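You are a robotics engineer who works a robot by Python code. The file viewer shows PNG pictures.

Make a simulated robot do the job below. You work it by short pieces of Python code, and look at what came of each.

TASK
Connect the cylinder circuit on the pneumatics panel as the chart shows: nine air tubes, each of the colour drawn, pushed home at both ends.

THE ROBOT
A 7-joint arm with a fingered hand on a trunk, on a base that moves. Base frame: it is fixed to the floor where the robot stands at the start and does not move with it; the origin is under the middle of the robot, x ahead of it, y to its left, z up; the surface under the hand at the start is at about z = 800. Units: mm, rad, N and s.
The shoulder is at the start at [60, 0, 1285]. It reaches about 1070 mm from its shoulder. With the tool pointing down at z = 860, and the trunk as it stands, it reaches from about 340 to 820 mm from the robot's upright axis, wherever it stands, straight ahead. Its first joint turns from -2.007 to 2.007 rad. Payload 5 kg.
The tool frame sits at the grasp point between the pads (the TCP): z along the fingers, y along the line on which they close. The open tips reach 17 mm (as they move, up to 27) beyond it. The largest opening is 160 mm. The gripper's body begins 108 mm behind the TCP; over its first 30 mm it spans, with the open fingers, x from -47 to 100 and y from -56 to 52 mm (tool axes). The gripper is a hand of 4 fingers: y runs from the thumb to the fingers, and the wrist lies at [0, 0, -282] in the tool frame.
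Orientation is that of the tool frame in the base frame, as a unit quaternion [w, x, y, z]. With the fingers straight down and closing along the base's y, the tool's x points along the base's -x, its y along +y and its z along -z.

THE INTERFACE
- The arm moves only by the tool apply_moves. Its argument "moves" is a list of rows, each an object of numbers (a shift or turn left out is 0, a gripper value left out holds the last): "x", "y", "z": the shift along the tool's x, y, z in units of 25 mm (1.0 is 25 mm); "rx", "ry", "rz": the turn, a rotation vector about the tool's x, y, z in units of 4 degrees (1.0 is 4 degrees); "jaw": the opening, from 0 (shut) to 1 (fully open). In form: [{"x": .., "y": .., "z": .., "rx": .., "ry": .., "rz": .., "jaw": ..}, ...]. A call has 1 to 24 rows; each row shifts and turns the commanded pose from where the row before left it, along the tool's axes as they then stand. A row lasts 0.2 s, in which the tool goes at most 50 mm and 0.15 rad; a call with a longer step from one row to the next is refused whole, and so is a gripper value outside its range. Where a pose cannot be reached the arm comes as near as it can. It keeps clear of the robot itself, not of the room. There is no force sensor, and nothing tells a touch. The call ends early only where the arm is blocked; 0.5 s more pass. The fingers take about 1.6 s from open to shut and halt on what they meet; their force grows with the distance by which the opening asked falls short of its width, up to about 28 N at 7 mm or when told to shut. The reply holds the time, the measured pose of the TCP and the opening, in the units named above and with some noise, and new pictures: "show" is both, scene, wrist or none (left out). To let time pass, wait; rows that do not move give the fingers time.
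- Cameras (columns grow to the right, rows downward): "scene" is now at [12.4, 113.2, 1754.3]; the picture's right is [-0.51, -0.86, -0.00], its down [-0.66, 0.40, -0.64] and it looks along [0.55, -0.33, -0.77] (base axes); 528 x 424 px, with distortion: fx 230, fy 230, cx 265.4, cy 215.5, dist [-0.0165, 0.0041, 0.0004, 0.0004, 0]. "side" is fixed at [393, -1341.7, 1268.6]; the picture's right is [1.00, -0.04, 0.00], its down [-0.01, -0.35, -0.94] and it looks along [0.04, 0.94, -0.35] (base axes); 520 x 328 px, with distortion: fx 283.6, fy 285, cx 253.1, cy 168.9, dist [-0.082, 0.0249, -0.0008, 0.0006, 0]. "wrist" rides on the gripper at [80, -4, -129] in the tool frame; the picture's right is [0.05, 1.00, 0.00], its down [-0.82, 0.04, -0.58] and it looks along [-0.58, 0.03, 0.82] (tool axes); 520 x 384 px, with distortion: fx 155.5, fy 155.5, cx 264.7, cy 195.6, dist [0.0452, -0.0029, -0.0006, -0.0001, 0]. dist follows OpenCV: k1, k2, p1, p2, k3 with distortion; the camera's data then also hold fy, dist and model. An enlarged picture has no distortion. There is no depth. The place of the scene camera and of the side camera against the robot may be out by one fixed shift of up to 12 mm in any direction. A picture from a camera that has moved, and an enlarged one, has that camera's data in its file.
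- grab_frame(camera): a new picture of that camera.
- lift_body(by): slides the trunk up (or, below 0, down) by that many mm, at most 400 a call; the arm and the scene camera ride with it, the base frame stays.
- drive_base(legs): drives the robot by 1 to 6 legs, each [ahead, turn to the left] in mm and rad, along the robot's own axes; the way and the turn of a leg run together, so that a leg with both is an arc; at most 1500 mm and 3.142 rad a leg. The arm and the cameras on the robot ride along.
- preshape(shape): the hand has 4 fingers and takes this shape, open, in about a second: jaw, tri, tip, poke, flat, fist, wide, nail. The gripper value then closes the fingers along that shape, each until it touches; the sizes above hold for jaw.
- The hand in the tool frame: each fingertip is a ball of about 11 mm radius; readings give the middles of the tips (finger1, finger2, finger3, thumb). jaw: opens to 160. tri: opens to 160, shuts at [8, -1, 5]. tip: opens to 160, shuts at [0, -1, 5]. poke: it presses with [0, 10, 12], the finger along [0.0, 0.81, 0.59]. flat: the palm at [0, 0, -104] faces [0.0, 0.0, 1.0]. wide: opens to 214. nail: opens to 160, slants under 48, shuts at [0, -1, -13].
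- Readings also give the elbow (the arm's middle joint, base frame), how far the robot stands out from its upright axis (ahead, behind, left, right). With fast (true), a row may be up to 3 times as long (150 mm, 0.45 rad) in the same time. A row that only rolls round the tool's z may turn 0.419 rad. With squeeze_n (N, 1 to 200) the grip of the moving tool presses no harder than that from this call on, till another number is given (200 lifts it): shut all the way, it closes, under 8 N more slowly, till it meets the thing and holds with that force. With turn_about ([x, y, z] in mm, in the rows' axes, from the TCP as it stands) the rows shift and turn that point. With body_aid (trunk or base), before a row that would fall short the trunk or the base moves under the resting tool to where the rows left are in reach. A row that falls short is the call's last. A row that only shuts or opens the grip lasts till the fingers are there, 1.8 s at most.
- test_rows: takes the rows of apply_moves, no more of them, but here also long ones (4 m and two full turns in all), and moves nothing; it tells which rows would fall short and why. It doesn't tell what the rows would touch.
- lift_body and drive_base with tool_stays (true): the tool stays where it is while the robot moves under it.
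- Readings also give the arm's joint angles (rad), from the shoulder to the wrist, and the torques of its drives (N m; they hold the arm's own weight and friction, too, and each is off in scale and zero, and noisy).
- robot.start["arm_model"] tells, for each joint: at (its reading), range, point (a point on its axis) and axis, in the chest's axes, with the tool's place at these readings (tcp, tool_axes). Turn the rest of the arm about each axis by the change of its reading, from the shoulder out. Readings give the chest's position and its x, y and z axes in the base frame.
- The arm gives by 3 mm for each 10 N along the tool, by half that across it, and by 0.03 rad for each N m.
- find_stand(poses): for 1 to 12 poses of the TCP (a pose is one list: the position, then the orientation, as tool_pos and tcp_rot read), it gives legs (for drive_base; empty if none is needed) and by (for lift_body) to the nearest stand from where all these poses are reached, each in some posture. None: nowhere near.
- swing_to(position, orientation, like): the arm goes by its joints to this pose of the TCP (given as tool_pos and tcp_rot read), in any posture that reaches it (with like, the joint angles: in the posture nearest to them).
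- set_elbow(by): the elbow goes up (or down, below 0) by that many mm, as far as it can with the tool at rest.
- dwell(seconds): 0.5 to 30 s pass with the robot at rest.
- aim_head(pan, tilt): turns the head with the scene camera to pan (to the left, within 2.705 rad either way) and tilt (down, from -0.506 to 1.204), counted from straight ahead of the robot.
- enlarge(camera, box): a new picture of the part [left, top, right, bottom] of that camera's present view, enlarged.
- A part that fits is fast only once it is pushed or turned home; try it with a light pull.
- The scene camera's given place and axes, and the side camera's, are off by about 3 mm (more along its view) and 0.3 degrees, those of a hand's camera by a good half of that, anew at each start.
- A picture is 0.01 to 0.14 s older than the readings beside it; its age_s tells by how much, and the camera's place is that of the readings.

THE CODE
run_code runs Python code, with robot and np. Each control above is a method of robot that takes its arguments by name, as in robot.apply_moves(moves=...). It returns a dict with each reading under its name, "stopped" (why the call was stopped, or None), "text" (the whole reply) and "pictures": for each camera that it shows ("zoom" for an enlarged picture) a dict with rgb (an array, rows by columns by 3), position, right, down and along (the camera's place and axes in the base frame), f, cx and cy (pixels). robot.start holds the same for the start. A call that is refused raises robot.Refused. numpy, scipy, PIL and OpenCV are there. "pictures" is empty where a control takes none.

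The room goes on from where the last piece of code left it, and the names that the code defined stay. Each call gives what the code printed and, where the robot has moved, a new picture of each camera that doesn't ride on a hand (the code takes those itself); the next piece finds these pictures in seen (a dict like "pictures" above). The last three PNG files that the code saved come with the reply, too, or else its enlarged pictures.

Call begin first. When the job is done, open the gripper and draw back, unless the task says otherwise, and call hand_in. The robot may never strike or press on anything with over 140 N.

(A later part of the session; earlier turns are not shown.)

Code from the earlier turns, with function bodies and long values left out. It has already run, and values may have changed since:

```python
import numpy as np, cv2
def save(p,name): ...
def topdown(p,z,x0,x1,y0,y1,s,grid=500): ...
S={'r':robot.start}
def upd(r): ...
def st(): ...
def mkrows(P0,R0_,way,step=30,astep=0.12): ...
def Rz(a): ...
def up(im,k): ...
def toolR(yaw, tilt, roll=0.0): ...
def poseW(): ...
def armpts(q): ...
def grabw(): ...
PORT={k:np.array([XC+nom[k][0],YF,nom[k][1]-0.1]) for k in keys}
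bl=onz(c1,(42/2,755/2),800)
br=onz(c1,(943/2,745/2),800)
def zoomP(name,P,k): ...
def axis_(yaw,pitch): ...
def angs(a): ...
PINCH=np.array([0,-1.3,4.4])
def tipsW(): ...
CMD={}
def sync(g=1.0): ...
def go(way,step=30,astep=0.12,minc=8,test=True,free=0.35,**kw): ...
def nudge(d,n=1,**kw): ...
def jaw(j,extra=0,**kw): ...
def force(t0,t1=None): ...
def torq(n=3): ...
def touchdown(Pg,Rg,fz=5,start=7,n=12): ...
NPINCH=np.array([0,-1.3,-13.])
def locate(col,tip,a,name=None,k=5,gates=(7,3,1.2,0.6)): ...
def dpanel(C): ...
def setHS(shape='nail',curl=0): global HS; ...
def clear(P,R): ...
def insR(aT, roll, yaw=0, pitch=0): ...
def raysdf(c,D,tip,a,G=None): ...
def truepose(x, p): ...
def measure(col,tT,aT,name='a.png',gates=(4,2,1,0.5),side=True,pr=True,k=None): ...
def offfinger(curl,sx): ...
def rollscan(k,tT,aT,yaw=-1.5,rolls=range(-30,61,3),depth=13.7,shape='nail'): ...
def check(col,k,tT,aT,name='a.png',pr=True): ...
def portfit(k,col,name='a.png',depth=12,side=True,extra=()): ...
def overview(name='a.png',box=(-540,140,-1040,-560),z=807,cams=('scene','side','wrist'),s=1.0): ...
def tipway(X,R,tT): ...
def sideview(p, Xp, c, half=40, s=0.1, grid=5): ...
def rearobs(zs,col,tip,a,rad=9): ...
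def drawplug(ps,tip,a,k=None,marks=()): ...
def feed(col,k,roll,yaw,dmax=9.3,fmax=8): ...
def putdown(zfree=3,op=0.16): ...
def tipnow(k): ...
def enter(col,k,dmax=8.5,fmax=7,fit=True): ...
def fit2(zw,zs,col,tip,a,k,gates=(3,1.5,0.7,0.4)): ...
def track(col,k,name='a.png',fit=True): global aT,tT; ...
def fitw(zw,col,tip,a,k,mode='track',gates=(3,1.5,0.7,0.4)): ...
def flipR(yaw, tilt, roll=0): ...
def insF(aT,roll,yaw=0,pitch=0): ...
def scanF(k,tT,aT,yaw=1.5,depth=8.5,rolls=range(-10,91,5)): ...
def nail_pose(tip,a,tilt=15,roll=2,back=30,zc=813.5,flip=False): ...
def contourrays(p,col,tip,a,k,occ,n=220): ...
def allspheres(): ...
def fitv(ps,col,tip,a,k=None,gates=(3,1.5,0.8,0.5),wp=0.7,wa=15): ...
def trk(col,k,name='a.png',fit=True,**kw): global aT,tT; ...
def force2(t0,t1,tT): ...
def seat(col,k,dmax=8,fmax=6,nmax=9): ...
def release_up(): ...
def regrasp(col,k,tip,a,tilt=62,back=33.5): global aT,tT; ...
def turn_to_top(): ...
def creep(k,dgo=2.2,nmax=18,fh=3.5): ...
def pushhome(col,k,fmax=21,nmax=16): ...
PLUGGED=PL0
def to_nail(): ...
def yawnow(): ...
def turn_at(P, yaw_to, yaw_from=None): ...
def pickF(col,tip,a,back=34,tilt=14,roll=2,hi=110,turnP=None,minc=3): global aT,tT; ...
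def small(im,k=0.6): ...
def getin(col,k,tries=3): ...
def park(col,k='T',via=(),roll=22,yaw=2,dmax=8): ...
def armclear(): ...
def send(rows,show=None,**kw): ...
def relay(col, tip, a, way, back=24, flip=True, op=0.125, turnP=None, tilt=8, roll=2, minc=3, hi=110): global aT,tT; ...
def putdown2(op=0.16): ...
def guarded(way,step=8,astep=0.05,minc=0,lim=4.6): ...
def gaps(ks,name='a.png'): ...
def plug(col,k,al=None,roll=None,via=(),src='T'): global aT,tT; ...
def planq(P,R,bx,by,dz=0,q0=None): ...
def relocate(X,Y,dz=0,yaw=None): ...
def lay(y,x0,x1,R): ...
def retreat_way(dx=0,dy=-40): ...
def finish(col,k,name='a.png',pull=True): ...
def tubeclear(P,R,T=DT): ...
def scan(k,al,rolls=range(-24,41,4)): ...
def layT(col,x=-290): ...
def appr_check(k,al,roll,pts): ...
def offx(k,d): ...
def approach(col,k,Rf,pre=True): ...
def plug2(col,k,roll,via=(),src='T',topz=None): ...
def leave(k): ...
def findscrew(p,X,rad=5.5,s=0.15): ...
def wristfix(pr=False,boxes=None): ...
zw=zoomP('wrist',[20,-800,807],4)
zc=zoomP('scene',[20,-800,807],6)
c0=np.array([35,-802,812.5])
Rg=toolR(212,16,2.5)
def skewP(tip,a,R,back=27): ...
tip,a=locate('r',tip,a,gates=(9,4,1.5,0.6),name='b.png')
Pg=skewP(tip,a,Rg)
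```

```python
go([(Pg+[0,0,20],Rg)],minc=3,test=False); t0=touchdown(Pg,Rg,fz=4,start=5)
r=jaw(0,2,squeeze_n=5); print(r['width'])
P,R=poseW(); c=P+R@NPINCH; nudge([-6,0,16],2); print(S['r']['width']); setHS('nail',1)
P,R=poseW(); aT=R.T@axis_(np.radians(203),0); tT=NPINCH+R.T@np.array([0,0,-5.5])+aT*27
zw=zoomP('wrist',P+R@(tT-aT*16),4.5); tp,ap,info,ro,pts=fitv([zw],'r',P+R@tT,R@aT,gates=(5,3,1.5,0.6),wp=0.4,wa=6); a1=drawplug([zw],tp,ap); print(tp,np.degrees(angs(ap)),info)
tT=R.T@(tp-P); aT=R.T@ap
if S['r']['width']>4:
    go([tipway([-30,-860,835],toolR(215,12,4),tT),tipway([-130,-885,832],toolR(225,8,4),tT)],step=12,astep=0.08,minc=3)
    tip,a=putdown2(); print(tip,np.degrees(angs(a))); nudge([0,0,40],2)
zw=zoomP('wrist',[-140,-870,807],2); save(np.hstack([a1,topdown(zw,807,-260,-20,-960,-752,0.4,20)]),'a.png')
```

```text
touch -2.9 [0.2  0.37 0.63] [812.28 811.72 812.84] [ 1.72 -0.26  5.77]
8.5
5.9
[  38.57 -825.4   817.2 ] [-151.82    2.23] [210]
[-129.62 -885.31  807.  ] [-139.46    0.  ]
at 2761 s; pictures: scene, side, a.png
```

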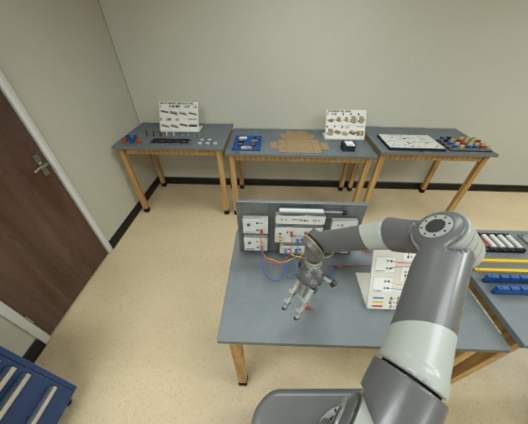

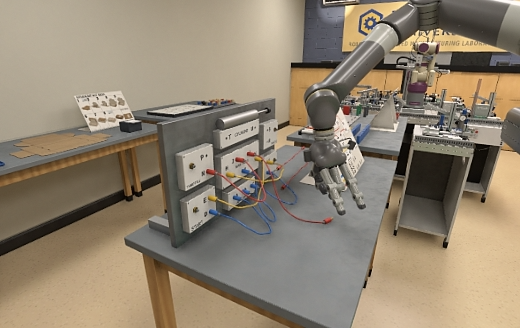

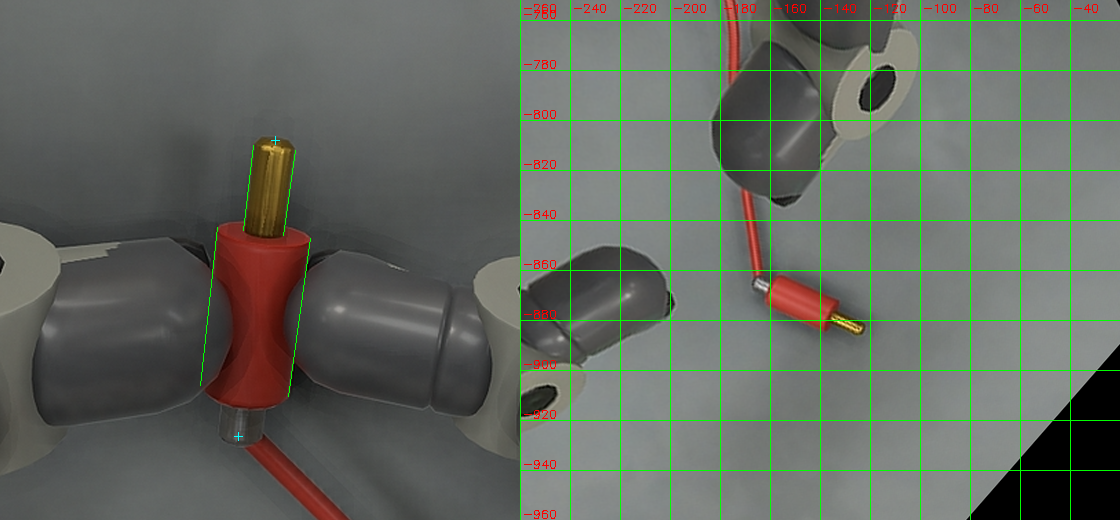

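```python
pickF('r',np.array([-123,-884,807.]),axis_(np.radians(-114),0),turnP=[-160,-880,1030])
save(S['pickim'],'b.png')
nudge([0,-10,30],2)
park('r',via=[tipway([-150,-840,960],flipR(-85,14,2),tT),tipway([-210,-770,1040],flipR(-30,14,2),tT)])
scan('R',23); scan('R',28)
```

```text
clear {'table': (-0.1, 0), 'panel': (146.7, 21), 'nuts': (205.7, 34), 'chart': (99.0, 0), 'plugs': (116.5, 21)}
located [-122.46 -883.62  806.99] -114.2 [(100, 244, 0.21)]
located [-119.32 -884.91  806.98] -114.3 [(124, 220, 0.16)]
touch -2.0 [-0.01 -0.97  0.99] [812.86 825.75 814.78] [ 1.22 -1.06  5.3 ]
closed 8.7 [[29.2, 123.5, -14.5], [-0.6, 12.9, -10.8], [-29.7, 125.1, -14.2], [-0.1, -19.4, -13.7]] [810.65 824.59 812.28] [0.46 0.04 3.82]
lifted 7.0 [[30.6, 107.9, -1.9], [-0.5, 12.2, -11.7], [-30.2, 108.1, -1.9], [-0.1, -19.4, -13.7]]
held w 5.2 tT [-32.84  -4.56   3.54] al 76.6 pinch-to-tip 35.8 [154] [ 0.34  1.07  0.48  1.84 -1.37  0.86  1.21]
tip-port [ -2.72 -46.01   2.73] yaw,pitch [1.92 0.55] moved [-2.75 -2.33  4.3 ] [159, 84] ro 1.4 n 5 w 3.7
tip-port [  0.35 -15.83  -2.01] yaw,pitch [1.82 0.51] moved [-1.06  0.47 -0.95] [157, 96] ro 3.5 n 3 w 3.7
tip-port [-0.17 -4.33 -0.06] yaw,pitch [ 2.18 -0.17] moved [ 0.68 -0.3   0.96] [123, 101] ro 0.4 n 2 w 3.7
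(-0.2 -4.3 -0.1|-0) (-0.1 -4.4 -0.1|-2) (1.8 -2.5 0.7|-1) (-0.4 -2.9 -0.5|-1) (0.2 -1.8 1.3|-1) (0.3 -1.0 -0.2|-1) (1.3 0.3 -0.2|-2) (-1.6 1.5 -1.5|-1) (-0.5 2.6 0.4|-0) free
tip-port [-0.02  1.56  0.07] yaw,pitch [ 0.03 -0.  ] moved [ 0.91 -0.89 -0.04] [95, 108] ro 1.6 n 2 w 3.8
(0.2 0.5 0.5|-1 0) (0.1 1.4 -0.3|-2 1) (0.7 3.9 -0.1|-5 1) (0.5 5.4 0.6|-5 1) (-0.0 7.2 -0.0|-3 1) (-0.0 7.2 -0.0|-3 1) (-0.0 7.7 -0.0|-5 1)
tip-port [0.83 8.03 0.08] yaw,pitch [-0.44  0.15] moved [1.21 0.22 0.47] [168, 116] ro 0.7 n 2 w 4.1
T front [-1.02 -6.07  0.69] yaw,pitch [0.18 0.61] [(62, 233, 0.18), (74, 263, 0.23)]
R 23 -24:2pa/55 -20:3pa/56 -16:3pa/57 -12:3pa/56 -8:2pa/53 -4:2pa/51 0:0pa/48 4:-1pa/45 8:-2pa/42 12:-2pa/39 16:-2pa/35 20:-2pa/32 24:-2pa/30 28:-2pa/27 32:-1pa/26 36:2pa/24 40:5pa/23
R 28 -24:0pa/55 -20:1pa/56 -16:1pa/57 -12:1pa/57 -8:1pa/55 -4:-0pa/52 0:-1pa/50 4:-3pa/47 8:-4pa/44 12:-4pa/41 16:-4pa/37 20:-4pa/33 24:-4pa/30 28:-5pa/27 32:-4pa/25 36:-1pa/23 40:3pa/21
at 2808 s; pictures: scene, side, b.png, a.png
```

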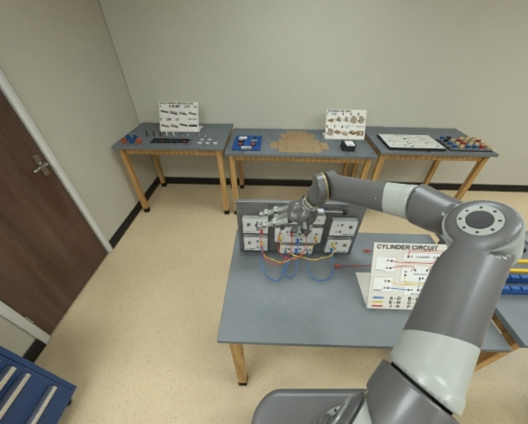

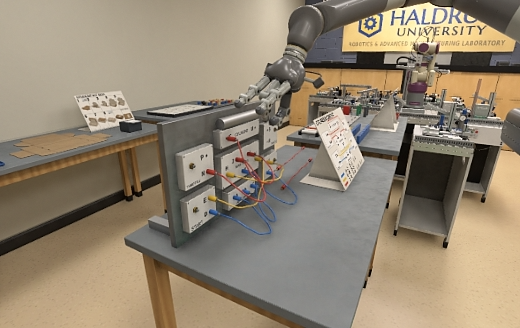

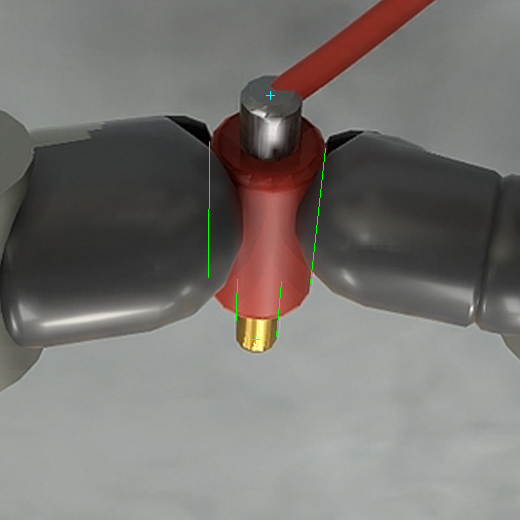

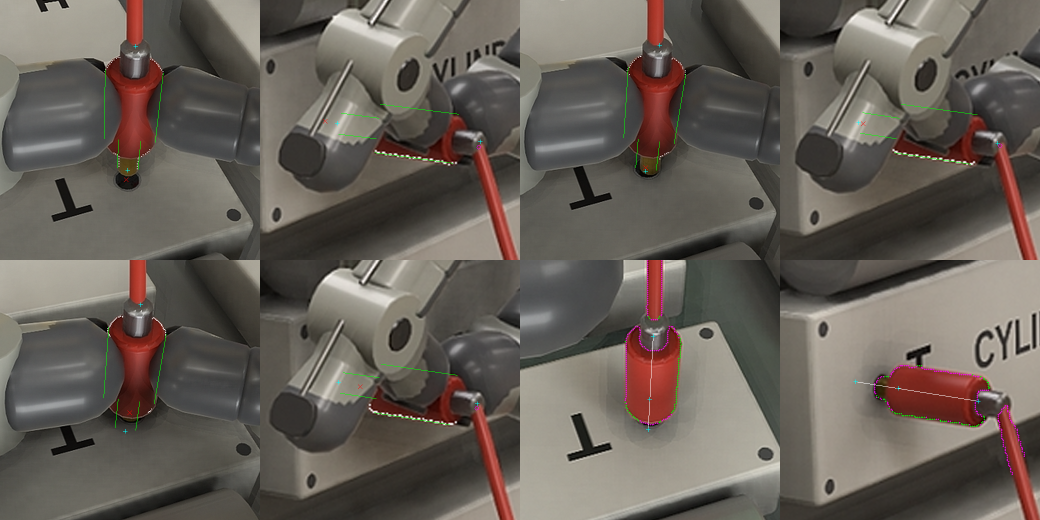

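```python
appr_check('R',23,-10,[[-23,-55,50],[-19,-50,6],[-13,-40,0],[0,-14,0]])
plug('r','R',al=25,roll=-10,via=[PORT['R']+[-120,-58,85]])
guarded([([-200,-760,1110],toolR(0,30))],step=14); overview('b.png',cams=('side','wrist'))
```

```text
[-23, -55, 50] [(37.3, 95.9), (26.4, 95.9), (10.0, 95.9)]
[-19, -50, 6] [(33.6, 64.7), (22.4, 64.7), (6.0, 64.7)]
[-13, -40, 0] [(31.4, 59.9), (20.1, 59.9), (1.9, 59.9)]
[0, -14, 0] [(29.0, 59.5), (20.2, 59.5), (9.4, 59.5)]
T front [ 0.43 -5.71 -0.37] yaw,pitch [ 0.   -0.42] [(141, 271, 0.2), (89, 265, 0.23)]
grip error [-1.35  1.72  0.86]
9.4 [[29.6, 106.4, -0.7], [-0.1, 15.1, 5.8], [-30.1, 101.8, 2.3], [-0.2, -16.0, 4.5]] [ 0.02  3.25 -0.3 ]
pull [ 5.7  1.7  0.7 -0.3]
tip-port [ -1.54 -21.59  -0.88] yaw,pitch [ 1.6  -1.36] moved [ 0.67 -0.23 -0.36] [144, 65] ro None n 8 w 9.4
al 22.0 pinch-to-tip 30.9
carry lag 2.7
tip-port [  0.22 -14.97  -1.16] yaw,pitch [-1.36  0.16] moved [ 0.72  0.64 -0.89] [132, 49] ro None n 11 w 8.5
tip-port [-0.86 -3.76  0.11] yaw,pitch [-1.63  1.35] moved [-0.23 -1.82 -0.16] [168, 41] ro None n 9 w 8.5
(-0.9 -3.8 0.1|-0) (-1.5 -3.1 -0.5|0) (1.1 -1.1 1.1|0) (1.1 -1.0 1.1|1) (0.7 -3.7 -0.6|-2) (0.6 -3.7 -0.5|-1) (-0.1 -1.5 -1.5|1) (-0.7 -2.0 0.3|1) (1.1 -0.4 -1.0|-1) (-0.0 0.6 1.8|-0) (-1.0 0.6 0.0|-1) (-0.7 1.1 -0.2|0) (-0.7 2.6 -0.8|-1) free
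tip-port [-0.41  4.16 -1.53] yaw,pitch [-2.43  5.3 ] moved [-0.46  2.02 -0.52] [141, 2] ro 4.1 n 8 w 8.5
(-1.1 5.1 -2.2|-1 1) (-1.3 6.6 -1.2|-2 -1) (-0.2 6.1 -2.1|-5 1) (0.2 8.5 -1.9|-5 2) (-0.4 9.2 -2.1|-7 1) (-0.2 9.8 -1.7|-10 3) (0.5 10.5 -0.8|-14 0) (-0.5 10.2 -1.1|-16 2) (0.0 11.3 -2.2|-18 1) (0.1 11.8 -1.8|-22 1)
pull [-3.4, 1.8, 5.2]
{'table': (150.4, 32), 'panel': (11.5, 0), 'nuts': (20.6, 8), 'chart': (19.3, 29), 'plugs': (63.4, 1)}
retreat lag 2.0
R front [ 82.67  38.41 -24.31] yaw,pitch [12.17  2.45] [(0, 149, None), (194, 414, 0.2)]
at 2900 s; pictures: scene, side, a.png, b.png
```

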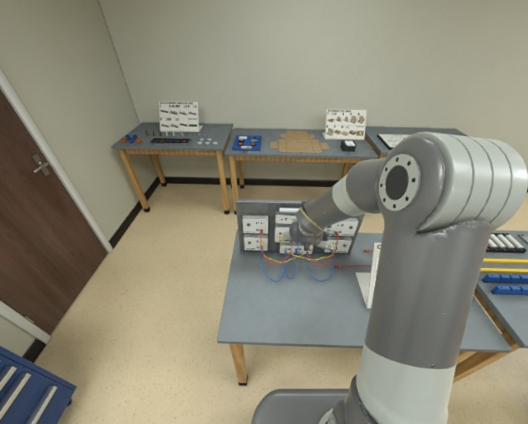

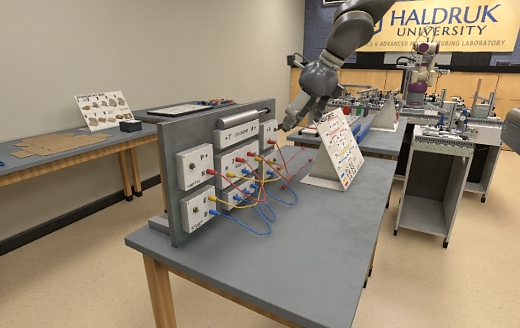

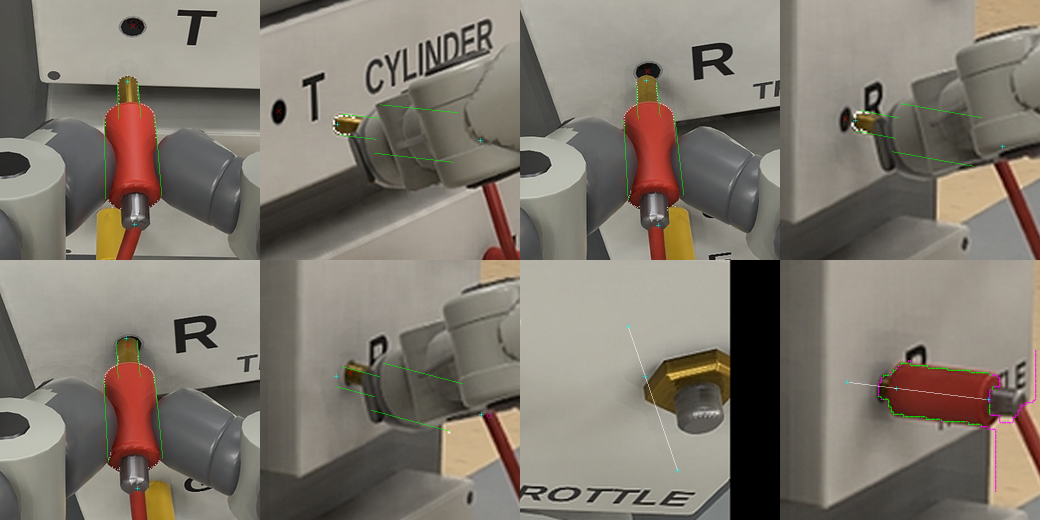

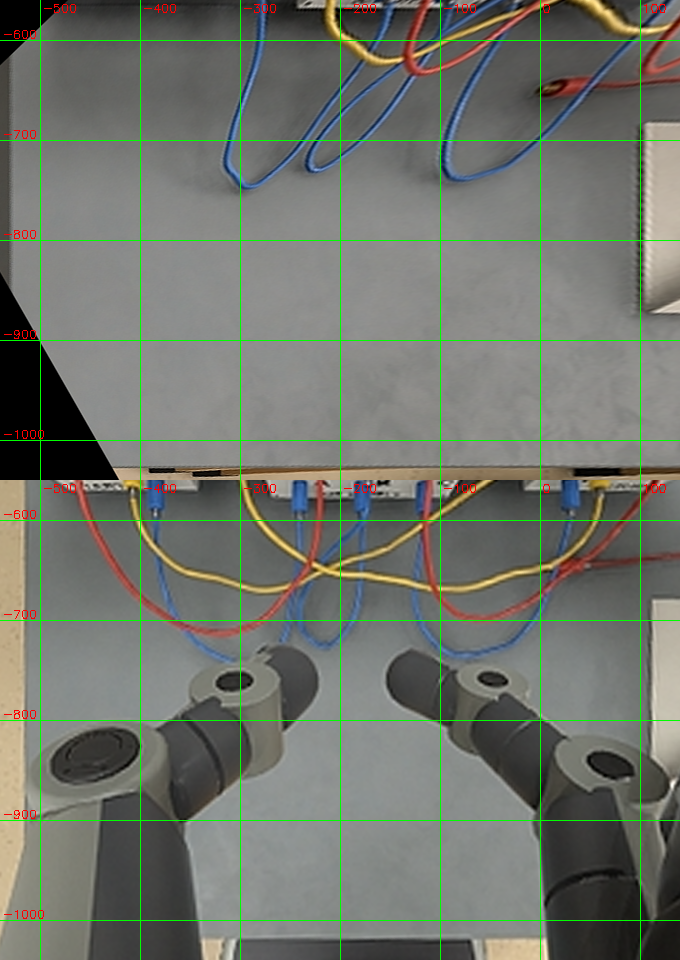

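```python
def look(k,col,dx=0,dy=-62,dz=62,tilt=55,depth=13.5,name='a.png',minc=4):
    setHS('tip',0); R=toolR(0,tilt,0); P=PORT[k]+[dx,dy,dz]
    guarded([(np.array([P[0]-(25 if P[0]>-30 else 0),P[1]-15,max(P[2]+20,CMD['P'][2]-30)]),R),(P,R)],step=14,minc=minc)
    return portfit(k,col,name=name,depth=depth)
setHS('tip',0)
for d in ([0,-55,60],[-6,-55,60],[-6,-50,50],[-6,-60,80]): print(d,clear(PORT['R']+d,toolR(0,55,0)))
tip,a=look('R','r',dx=-6,dy=-52,dz=60,depth=10)
```

```text
[0, -55, 60] {'table': (222.4, 32), 'panel': (39.1, 6), 'nuts': (39.5, 6), 'chart': (11.7, 35), 'plugs': (41.3, 6)}
[-6, -55, 60] {'table': (222.4, 32), 'panel': (39.1, 6), 'nuts': (42.5, 8), 'chart': (14.3, 35), 'plugs': (40.6, 6)}
[-6, -50, 50] {'table': (212.4, 32), 'panel': (34.1, 6), 'nuts': (35.1, 8), 'chart': (17.5, 35), 'plugs': (29.7, 6)}
[-6, -60, 80] {'table': (242.4, 32), 'panel': (44.5, 6), 'nuts': (54.4, 6), 'chart': (12.3, 35), 'plugs': (61.2, 6)}
R front [ 0.06 -4.26 -0.04] yaw,pitch [0.1  0.27] [(116, 222, 0.23), (65, 223, 0.22)]
at 2913 s; pictures: scene, side, a.png
```

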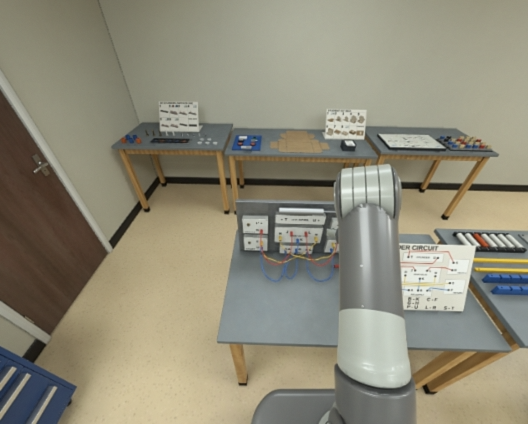

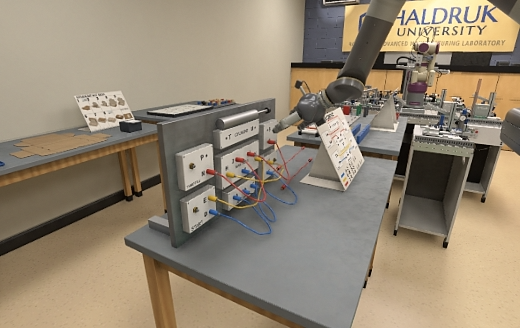

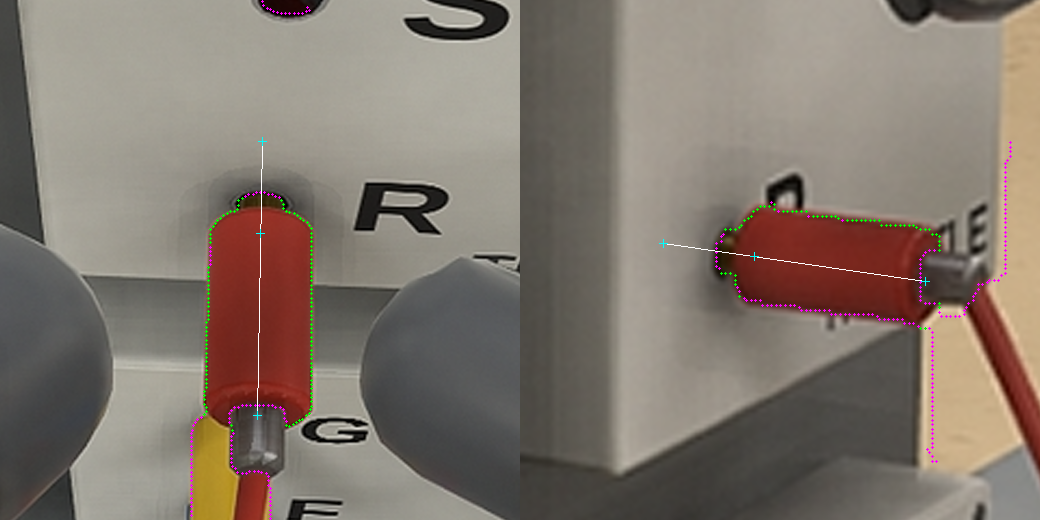

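```python
def repush(col,k,tip,al=24,roll=-10,back=35,fmax=27,yaw=-2):
    global tT,aT
    tip=tip.copy(); tip[0]=PORT[k][0]; tip[2]=PORT[k][2]; a=np.array([0,1.,0])
    PL=list(PLUGGED)
    if k in PLUGGED: PLUGGED.remove(k)
    jaw(0.17,squeeze_n=200); setHS('tip',0)
    a_=np.array([np.sin(np.radians(al)),0,np.cos(np.radians(al))]); Rg=insR(a_,roll,yaw)
    rb=truepose(wristfix()[0],grabw())[0]-poseW()[0]
    Pg=tip-a*back-Rg@PINCH-rb; u=-Rg[:,2].copy(); u[1]=0; u/=np.linalg.norm(u)
    guarded([(Pg+u*30+[0,-10,0],Rg),(Pg+u*12+[0,-6,0],Rg),(Pg,Rg)],step=8,minc=1)
    for i in range(3):
        P,R,_=truepose(wristfix()[0],grabw()); e=tip-a*back-(P+R@PINCH); print('grip error',e)
        if np.abs(e).max()<1.0: break
        nudge(e*0.6)
    t0=torq(); r=jaw(0,2,squeeze_n=15); r=jaw(0,1,squeeze_n=200); setHS('tip',2)
    P,R,_=truepose(wristfix()[0],grabw()); P0,R0_=poseW(); tT=R.T@(tip-P); aT=R.T@a; S['rb']=P-P0; S['rR']=R@R0_.T
    print(r['width'],force(t0,torq(2))); S['t0']=t0
    pushhome(col,k,fmax=fmax); trk(col,k,name='b.png',fit=False)
repush('r','R',tip)
```

```text
grip error [-0.    0.05 -1.44]
grip error [-0.22 -0.54  0.75]
9.6 [-1.22  0.76 -0.94]
(-0.0 9.7 0.2|-3 0) (0.4 10.4 -1.7|-4 -2) (0.5 10.7 -1.8|-9 1) (0.5 11.1 -1.7|-13 0) (-0.0 10.5 -0.8|-15 -1) (-0.1 10.8 -0.7|-18 -1) (-1.0 10.2 -1.2|-19 -1) (0.3 14.6 -0.3|-17 -1) (0.3 14.8 -0.5|-18 -2) (0.1 15.1 -0.6|-22 -3) (-0.3 15.4 -2.5|-28 -1)
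tip-port [-0.98 16.03 -1.01] yaw,pitch [-0.04 -0.58] moved [0. 0. 0.] None ro None n 8 w 10.9
at 2932 s; pictures: scene, side, b.png
```

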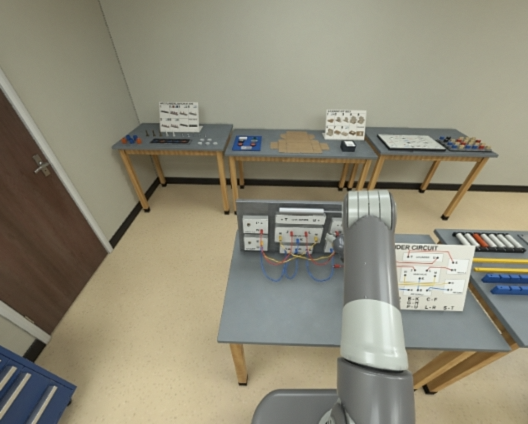

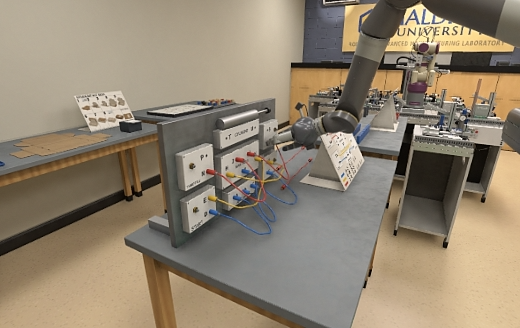

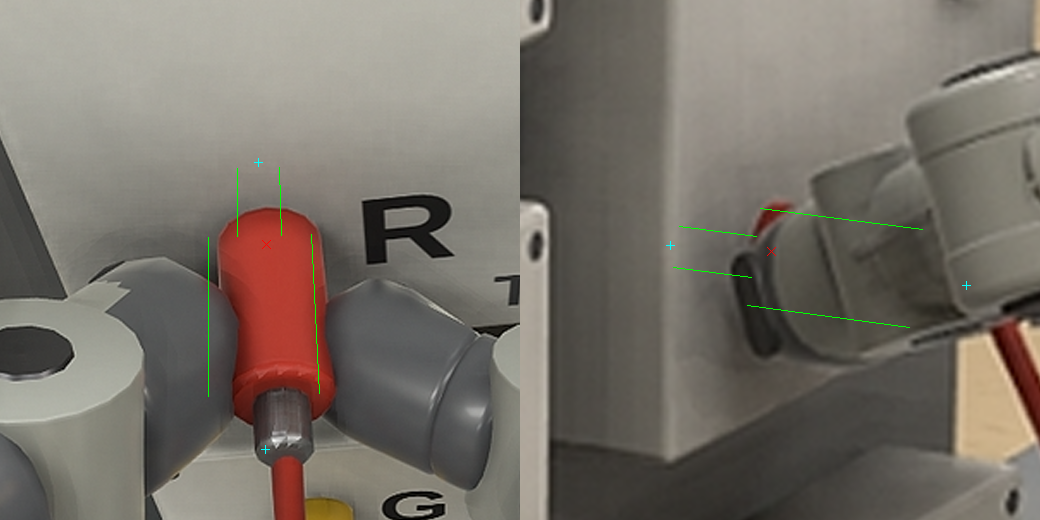

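```python
def pushhome(col,k,fmax=21,nmax=20):
    t0=S['t0']; out=[]
    for i in range(nmax):
        P,R=poseW(); d=tipnow(k); g=d-S['rR']@R@aT*30
        r=nudge([-0.3*g[0],2.0,-0.3*g[2]]); F=force2(t0,torq(2),tT); d=tipnow(k); g=d-S['rR']@poseW()[1]@aT*30
        out.append('(%.1f %.1f %.1f|%.0f %.0f)'%(g[0],d[1],g[2],F[1],F[3]))
        if d[1]>17.5 or F[1]<-(fmax if d[1]>13.6 else 29) or F[3]<-5: break
    print(' '.join(out))
def finish(col,k,name='a.png',pull=True):
    t0=S['t0']; P,R=poseW(); d=(P-CMD['P'])[1]; nudge([0,d+0.5,0],3); out=[]
    if pull:
        for i in range(6):
            F=force2(t0,torq(2),tT); out.append(round(float(F[1]),1))
            if F[1]>3.5: break
            nudge([0,-1.6,0])
        P,R=poseW(); nudge([0,(P-CMD['P'])[1]*0.8,0])
    print('pull',out); jaw(0.14,squeeze_n=200); setHS('tip',0)
    if k not in PLUGGED: PLUGGED.append(k)
    leave(k)
    if PORT[k][0]>-20 and PORT[k][2]>950: guarded([(PORT[k]+[-6,-52,62],toolR(0,55,0))],step=10,minc=4)
    return portfit(k,col,name=name,depth=13.5)
finish('r','R')
guarded([(CMD['P']+[-40,-10,40],CMD['R']),([-200,-760,1130],toolR(0,30))],step=14,minc=4)
gaps([(k,c) for c,ks in (('b','ADBKCF'),('y','EMHG'),('r','NJLR')) for k in ks],name='b.png')
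```

```text
pull [-0.7, -1.3, 0.8, 5.2]
{'table': (145.7, 32), 'panel': (10.5, 0), 'nuts': (18.1, 8), 'chart': (21.7, 28), 'plugs': (61.4, 1)}
retreat lag 2.4
R front [ 0.44  0.1  -0.62] yaw,pitch [-0.39 -5.19] [(137, 274, 0.22), (105, 417, 0.22)]
A gap 0.6 190 | D gap 1.0 225 | B gap 0.8 137 | K gap 0.7 178 | C gap 0.8 153 | F gap -0.0 130 | E gap -0.4 296 | M gap -0.6 202 | H gap -0.6 285 | G gap -0.4 198 | N gap 0.3 244 | J gap 0.7 171 | L gap 0.4 163 | R gap 1.1 132 |
at 2963 s; pictures: scene, side, a.png, b.png
```

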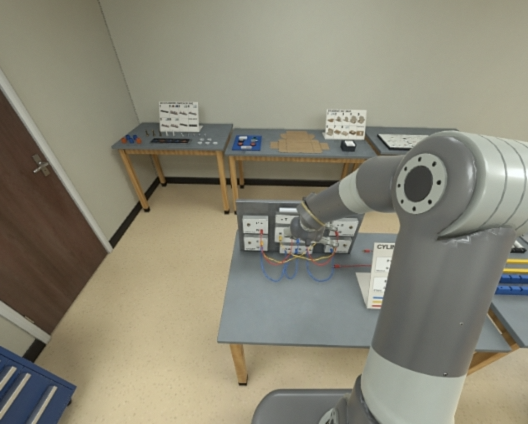

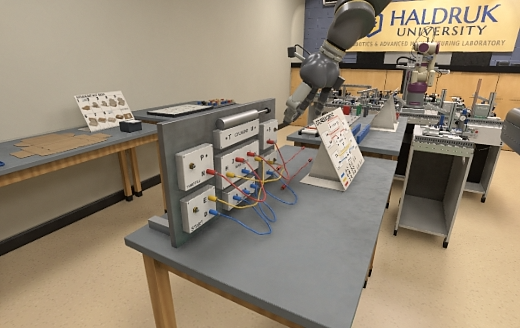

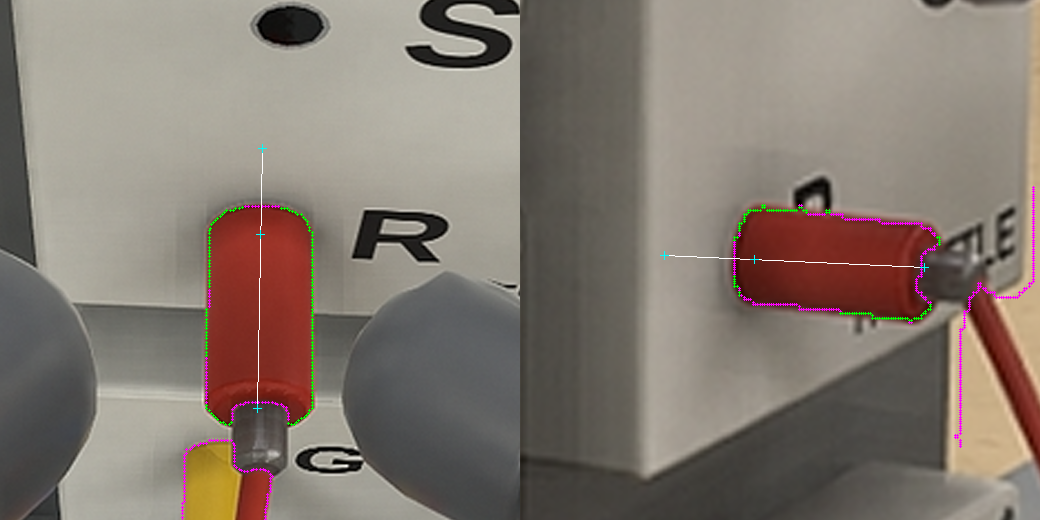

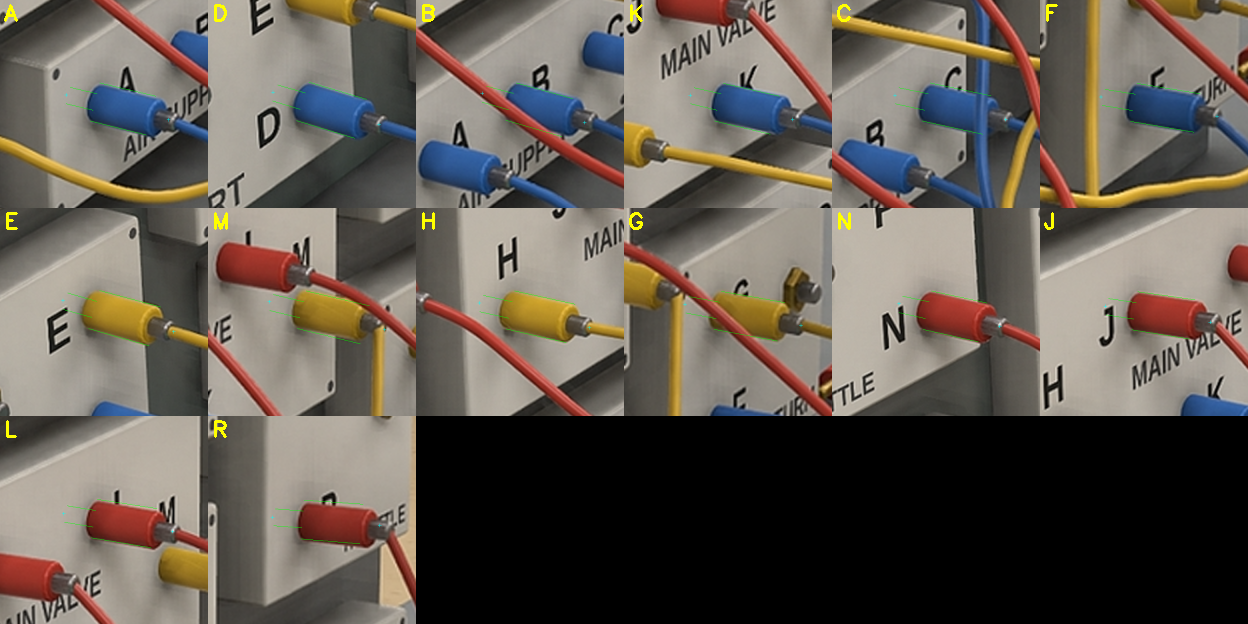

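```python
import linecache
ks=[k for k in linecache.cache if str(k).startswith('code')]; print(len(ks))
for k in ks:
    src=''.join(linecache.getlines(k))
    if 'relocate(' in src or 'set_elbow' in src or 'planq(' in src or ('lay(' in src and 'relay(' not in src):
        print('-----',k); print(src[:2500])
overview('a.png',box=(-40,660,-720,-440),cams=('scene','side'),s=0.7)
```

```text
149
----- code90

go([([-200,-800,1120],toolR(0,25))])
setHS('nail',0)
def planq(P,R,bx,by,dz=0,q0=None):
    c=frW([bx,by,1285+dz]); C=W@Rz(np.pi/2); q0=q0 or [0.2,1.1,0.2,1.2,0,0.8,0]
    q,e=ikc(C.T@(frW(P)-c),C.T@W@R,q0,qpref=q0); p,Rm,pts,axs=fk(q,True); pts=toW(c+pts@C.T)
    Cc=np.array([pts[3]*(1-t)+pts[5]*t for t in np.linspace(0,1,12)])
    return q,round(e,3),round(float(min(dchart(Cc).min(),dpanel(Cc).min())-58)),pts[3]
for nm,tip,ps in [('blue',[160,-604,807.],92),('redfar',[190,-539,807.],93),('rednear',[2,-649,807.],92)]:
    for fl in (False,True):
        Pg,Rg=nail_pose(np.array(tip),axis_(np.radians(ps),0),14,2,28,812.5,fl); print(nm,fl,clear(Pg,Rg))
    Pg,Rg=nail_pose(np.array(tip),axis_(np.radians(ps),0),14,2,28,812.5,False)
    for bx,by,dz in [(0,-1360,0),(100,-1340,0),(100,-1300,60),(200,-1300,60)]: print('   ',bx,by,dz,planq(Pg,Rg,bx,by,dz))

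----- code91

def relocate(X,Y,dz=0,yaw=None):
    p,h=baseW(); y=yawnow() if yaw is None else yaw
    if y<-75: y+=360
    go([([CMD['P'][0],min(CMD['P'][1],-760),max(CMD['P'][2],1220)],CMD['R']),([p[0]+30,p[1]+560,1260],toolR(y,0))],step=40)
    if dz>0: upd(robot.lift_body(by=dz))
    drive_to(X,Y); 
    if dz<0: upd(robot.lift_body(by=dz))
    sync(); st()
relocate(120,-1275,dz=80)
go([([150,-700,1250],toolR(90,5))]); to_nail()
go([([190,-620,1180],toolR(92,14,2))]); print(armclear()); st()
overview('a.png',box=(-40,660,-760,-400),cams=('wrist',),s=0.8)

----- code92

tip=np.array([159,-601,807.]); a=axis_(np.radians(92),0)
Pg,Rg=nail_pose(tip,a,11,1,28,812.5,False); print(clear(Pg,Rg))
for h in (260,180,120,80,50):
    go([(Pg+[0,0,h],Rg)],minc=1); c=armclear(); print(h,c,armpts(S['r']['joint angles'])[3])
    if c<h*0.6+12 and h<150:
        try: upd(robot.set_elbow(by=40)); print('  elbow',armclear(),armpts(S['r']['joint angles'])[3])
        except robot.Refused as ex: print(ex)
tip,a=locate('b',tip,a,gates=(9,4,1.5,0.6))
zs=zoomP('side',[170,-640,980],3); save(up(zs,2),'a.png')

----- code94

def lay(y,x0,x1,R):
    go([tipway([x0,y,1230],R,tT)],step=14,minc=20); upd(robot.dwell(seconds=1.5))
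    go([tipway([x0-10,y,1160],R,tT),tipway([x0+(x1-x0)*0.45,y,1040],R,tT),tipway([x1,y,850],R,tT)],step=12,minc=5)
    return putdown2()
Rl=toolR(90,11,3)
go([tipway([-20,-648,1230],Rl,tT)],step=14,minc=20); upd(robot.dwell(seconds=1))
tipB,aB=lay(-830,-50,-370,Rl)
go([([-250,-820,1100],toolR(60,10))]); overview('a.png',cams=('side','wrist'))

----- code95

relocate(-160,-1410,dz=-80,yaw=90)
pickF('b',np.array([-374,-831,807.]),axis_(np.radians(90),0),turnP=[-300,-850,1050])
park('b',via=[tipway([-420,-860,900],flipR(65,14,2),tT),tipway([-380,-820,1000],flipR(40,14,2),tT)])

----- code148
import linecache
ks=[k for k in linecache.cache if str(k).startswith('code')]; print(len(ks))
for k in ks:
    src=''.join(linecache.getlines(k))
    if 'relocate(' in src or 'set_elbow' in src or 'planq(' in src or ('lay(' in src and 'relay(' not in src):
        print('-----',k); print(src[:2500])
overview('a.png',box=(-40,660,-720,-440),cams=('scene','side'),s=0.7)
at 2963 s; pictures: a.png
```

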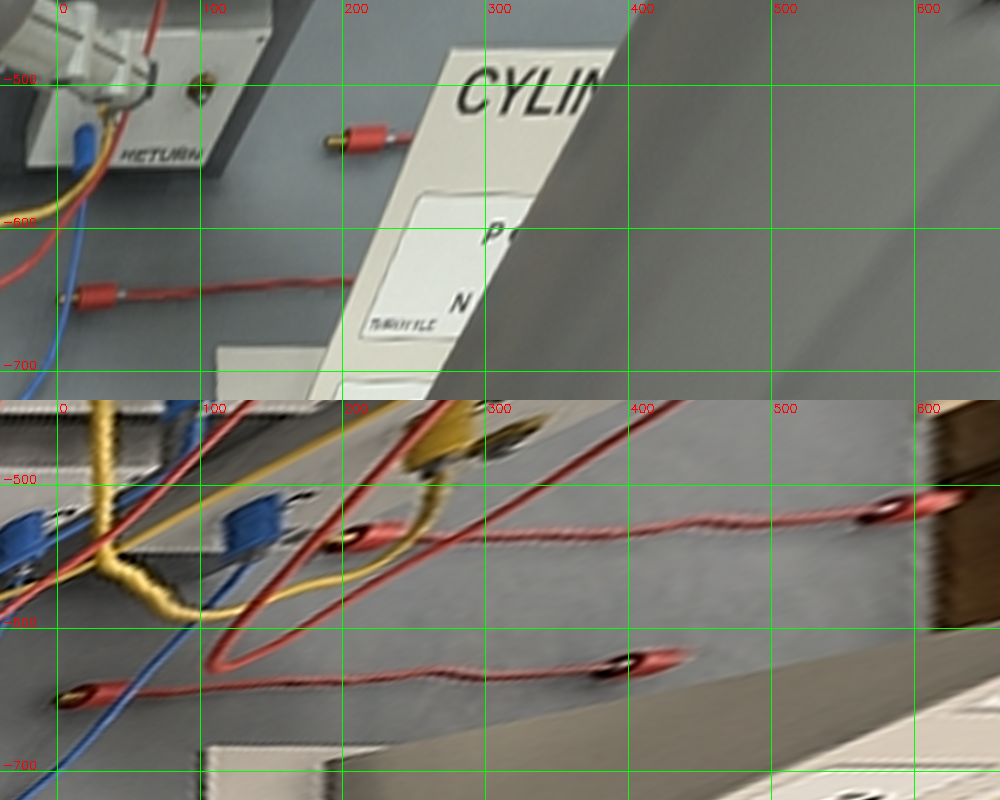

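```python
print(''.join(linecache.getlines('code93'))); print({k:v for k,v in S['r'].items() if k not in('text','pictures')})
setHS('nail',0)
for tilt in (8,11,14,18):
    Pg,Rg=nail_pose(np.array([188,-539,807.]),axis_(np.radians(93),0),tilt,2,28,812.5,False); print('red4',tilt,clear(Pg,Rg),planq(Pg,Rg,120,-1275,80)[1:3],planq(Pg,Rg,220,-1275,80)[1:3])
c0=np.array([410,-622,812.5])
for ty,tilt in [(90,0),(60,-10),(60,-18),(55,-18),(120,10),(120,18),(125,18)]:
    R=toolR(ty,tilt,2.5); P=c0-R@NPINCH; c=clear(P,R); print('red3',ty,tilt,c['chart'],c['table'],clear(P+[0,0,40],R)['chart'],[planq(P,R,bx,-1275,80)[1:3] for bx in (120,220,320)])
```

```text
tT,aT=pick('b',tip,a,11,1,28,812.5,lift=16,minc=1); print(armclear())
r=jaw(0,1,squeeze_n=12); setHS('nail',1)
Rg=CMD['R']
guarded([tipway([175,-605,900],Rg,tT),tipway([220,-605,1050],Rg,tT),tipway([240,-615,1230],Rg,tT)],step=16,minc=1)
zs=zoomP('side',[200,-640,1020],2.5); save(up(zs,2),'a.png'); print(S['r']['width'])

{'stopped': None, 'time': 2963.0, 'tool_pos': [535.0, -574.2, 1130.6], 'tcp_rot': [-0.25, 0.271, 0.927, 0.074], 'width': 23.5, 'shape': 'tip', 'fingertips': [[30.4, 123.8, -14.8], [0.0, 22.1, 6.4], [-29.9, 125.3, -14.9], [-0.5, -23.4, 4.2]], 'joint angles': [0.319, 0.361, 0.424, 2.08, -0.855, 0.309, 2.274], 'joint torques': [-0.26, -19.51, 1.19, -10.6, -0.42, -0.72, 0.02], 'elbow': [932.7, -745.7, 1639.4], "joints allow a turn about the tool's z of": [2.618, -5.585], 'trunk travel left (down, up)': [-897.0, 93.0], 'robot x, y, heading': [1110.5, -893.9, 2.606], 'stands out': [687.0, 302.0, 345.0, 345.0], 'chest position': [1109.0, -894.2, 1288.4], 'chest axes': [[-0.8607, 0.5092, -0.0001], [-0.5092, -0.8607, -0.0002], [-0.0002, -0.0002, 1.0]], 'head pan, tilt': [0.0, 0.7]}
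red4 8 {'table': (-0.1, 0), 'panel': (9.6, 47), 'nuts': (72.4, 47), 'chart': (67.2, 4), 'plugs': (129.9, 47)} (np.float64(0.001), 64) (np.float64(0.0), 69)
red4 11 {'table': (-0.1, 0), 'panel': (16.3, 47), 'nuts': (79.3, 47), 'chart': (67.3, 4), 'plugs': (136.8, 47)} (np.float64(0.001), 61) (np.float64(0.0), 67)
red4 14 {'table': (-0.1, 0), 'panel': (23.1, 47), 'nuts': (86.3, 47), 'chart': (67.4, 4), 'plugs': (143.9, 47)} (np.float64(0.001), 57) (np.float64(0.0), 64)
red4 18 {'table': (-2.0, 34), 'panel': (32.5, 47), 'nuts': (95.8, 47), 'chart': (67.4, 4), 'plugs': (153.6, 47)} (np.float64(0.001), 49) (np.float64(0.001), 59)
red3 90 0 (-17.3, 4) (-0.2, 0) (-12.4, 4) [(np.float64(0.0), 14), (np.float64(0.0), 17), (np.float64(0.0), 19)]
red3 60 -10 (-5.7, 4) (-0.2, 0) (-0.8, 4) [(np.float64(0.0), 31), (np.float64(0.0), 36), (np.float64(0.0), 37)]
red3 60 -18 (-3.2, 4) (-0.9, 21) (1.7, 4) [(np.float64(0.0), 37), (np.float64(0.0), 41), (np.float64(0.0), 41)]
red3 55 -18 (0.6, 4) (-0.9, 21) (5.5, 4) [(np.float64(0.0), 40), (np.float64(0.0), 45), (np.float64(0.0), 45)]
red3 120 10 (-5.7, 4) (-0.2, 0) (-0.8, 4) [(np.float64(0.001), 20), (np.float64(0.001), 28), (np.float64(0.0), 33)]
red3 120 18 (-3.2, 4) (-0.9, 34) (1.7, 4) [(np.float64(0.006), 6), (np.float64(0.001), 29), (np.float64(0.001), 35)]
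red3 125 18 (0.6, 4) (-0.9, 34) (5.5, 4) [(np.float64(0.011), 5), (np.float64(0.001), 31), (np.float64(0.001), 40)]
at 2963 s; pictures: none, as the robot has not moved
```

```python
for ty in (10,20,30,40):
  for tilt in (-8,-16,-24):
    roll=3+abs(tilt)*0.15
    R=toolR(ty,tilt,roll); c0=np.array([408,-646-13*np.sin(np.radians(ty)),814]); P=c0-R@np.array([0,-2,-12.]); c=clear(P,R)
    print(ty,tilt,c['chart'],c['table'],clear(P+[0,0,25],R)['chart'],[tuple(float(x) for x in planq(P+[0,dy,0],R,170,-1275,80)[1:3]) for dy in (0,60)])
```

```text
10 -8 (-2.7, 49) (1.9, 0) (0.4, 49) [(0.0, 31.0), (0.001, 57.0)]
10 -16 (13.2, 2) (1.5, 0) (16.3, 2) [(0.0, 45.0), (0.003, 39.0)]
10 -24 (14.2, 2) (1.1, 0) (17.3, 2) [(0.001, 41.0), (0.105, 44.0)]
20 -8 (-5.4, 49) (1.9, 0) (-2.3, 49) [(0.0, 26.0), (0.0, 56.0)]
20 -16 (4.2, 2) (1.5, 0) (7.2, 2) [(0.0, 41.0), (0.001, 51.0)]
20 -24 (5.1, 2) (1.1, 0) (8.2, 2) [(0.001, 44.0), (0.062, 39.0)]
30 -8 (-12.0, 4) (1.9, 0) (-8.9, 4) [(0.0, 21.0), (0.0, 55.0)]
30 -16 (-7.9, 4) (1.5, 0) (-4.8, 4) [(0.0, 36.0), (0.001, 55.0)]
30 -24 (-4.0, 4) (1.1, 0) (-1.0, 4) [(0.0, 41.0), (0.006, 28.0)]
40 -8 (-23.3, 4) (1.9, 0) (-20.2, 4) [(0.0, 15.0), (0.0, 52.0)]
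40 -16 (-19.8, 4) (1.5, 0) (-16.8, 4) [(0.0, 29.0), (0.001, 56.0)]
40 -24 (-16.5, 4) (1.1, 0) (-13.5, 4) [(0.0, 36.0), (0.001, 46.0)]
at 2963 s; pictures: none, as the robot has not moved
```

```python
relocate(160,-1275,dz=80,yaw=60)
setHS('nail',0); go([([170,-700,1250],toolR(90,5))]); to_nail()
go([([230,-580,1180],toolR(92,14,2))]); print(armclear()); st()
overview('a.png',box=(-40,660,-760,-400),cams=('wrist',),s=0.8)
```

```text
(array([  157.92, -1278.14]), np.float64(-0.00912458349415557))
{'time': 2976.0, 'tool_pos': [717.3, -206.2, 1341.1], 'tcp_rot': [0.001, -0.219, 0.976, 0.001], 'width': 23.5, 'joint angles': [0.906, 0.342, 0.983, 1.752, -0.716, 1.433, 0.307], 'robot x, y, heading': [1163.8, -551.5, 2.567], 'chest position': [1160.9, -548.2, 1367.7], 'elbow': [1059.5, -365.0, 1724.6]}
305
{'time': 2983.1, 'tool_pos': [614.3, -113.1, 1178.1], 'tcp_rot': [-0.117, -0.496, 0.859, -0.045], 'width': 25.2, 'joint angles': [0.768, 0.942, 0.92, 1.4, -0.869, 1.3, -0.274], 'robot x, y, heading': [1163.8, -551.5, 2.566], 'chest position': [1159.5, -548.0, 1366.5], 'elbow': [1006.4, -203.8, 1577.3]}
at 2983 s; pictures: scene, side, a.png
```

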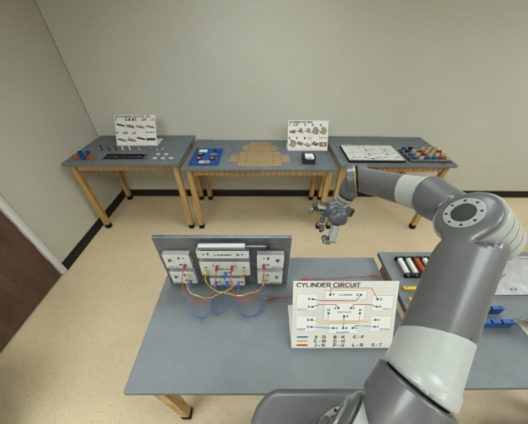

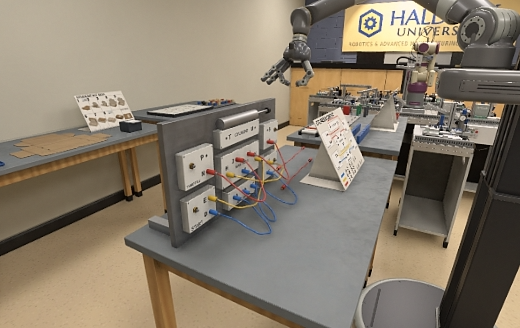

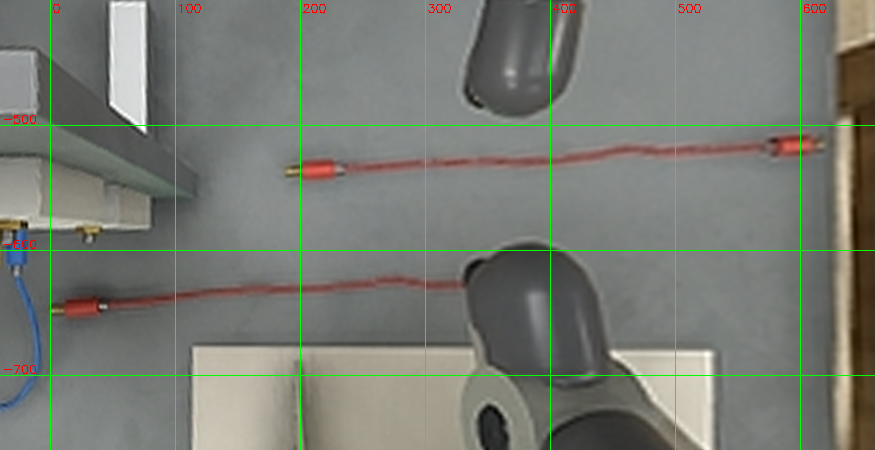

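```python
tip=np.array([188,-537,807.]); a=axis_(np.radians(93),0)
Pg,Rg=nail_pose(tip,a,14,2,28,812.5,False); print(clear(Pg,Rg))
for h in (260,180,120,80,50):
    go([(Pg+[0,0,h],Rg)],minc=3); c=armclear(); print(h,c,armpts(S['r']['joint angles'])[3])
    if c<h*0.6+12 and h<150:
        try: upd(robot.set_elbow(by=40)); sync(); print('  elbow',armclear(),armpts(S['r']['joint angles'])[3])
        except robot.Refused as ex: print(ex)
tip,a=locate('r',tip,a,gates=(9,4,1.5,0.6))
print(robot.test_rows(moves=mkrows(CMD['P'],CMD['R'],[(Pg+[0,0,-6],Rg)],150,0.4))['text'])
zs=zoomP('side',[170,-640,980],3); save(up(zs,2),'a.png')
```

```text
{'table': (-0.1, 0), 'panel': (23.1, 47), 'nuts': (87.0, 47), 'chart': (69.4, 4), 'plugs': (144.4, 47)}
260 195 [ 348.13 -897.04 1490.97]
180 141 [ 346.34 -881.61 1443.89]
120 112 [ 341.59 -871.54 1399.44]
80 107 [ 335.8  -866.9  1369.03]
50 88 [ 330.03 -864.33 1346.95]
located [ 186.83 -537.27  806.59] 93.1 [(221, 265, 0.16)]
every row is in reach
fingertips at the last pose, as now bent (base frame): [[444.0, -68.0, 820.0], [547.0, -93.0, 806.0], [472.0, -17.0, 805.0], [590.0, -116.0, 806.0]]
at 2988 s; pictures: scene, side, a.png
```

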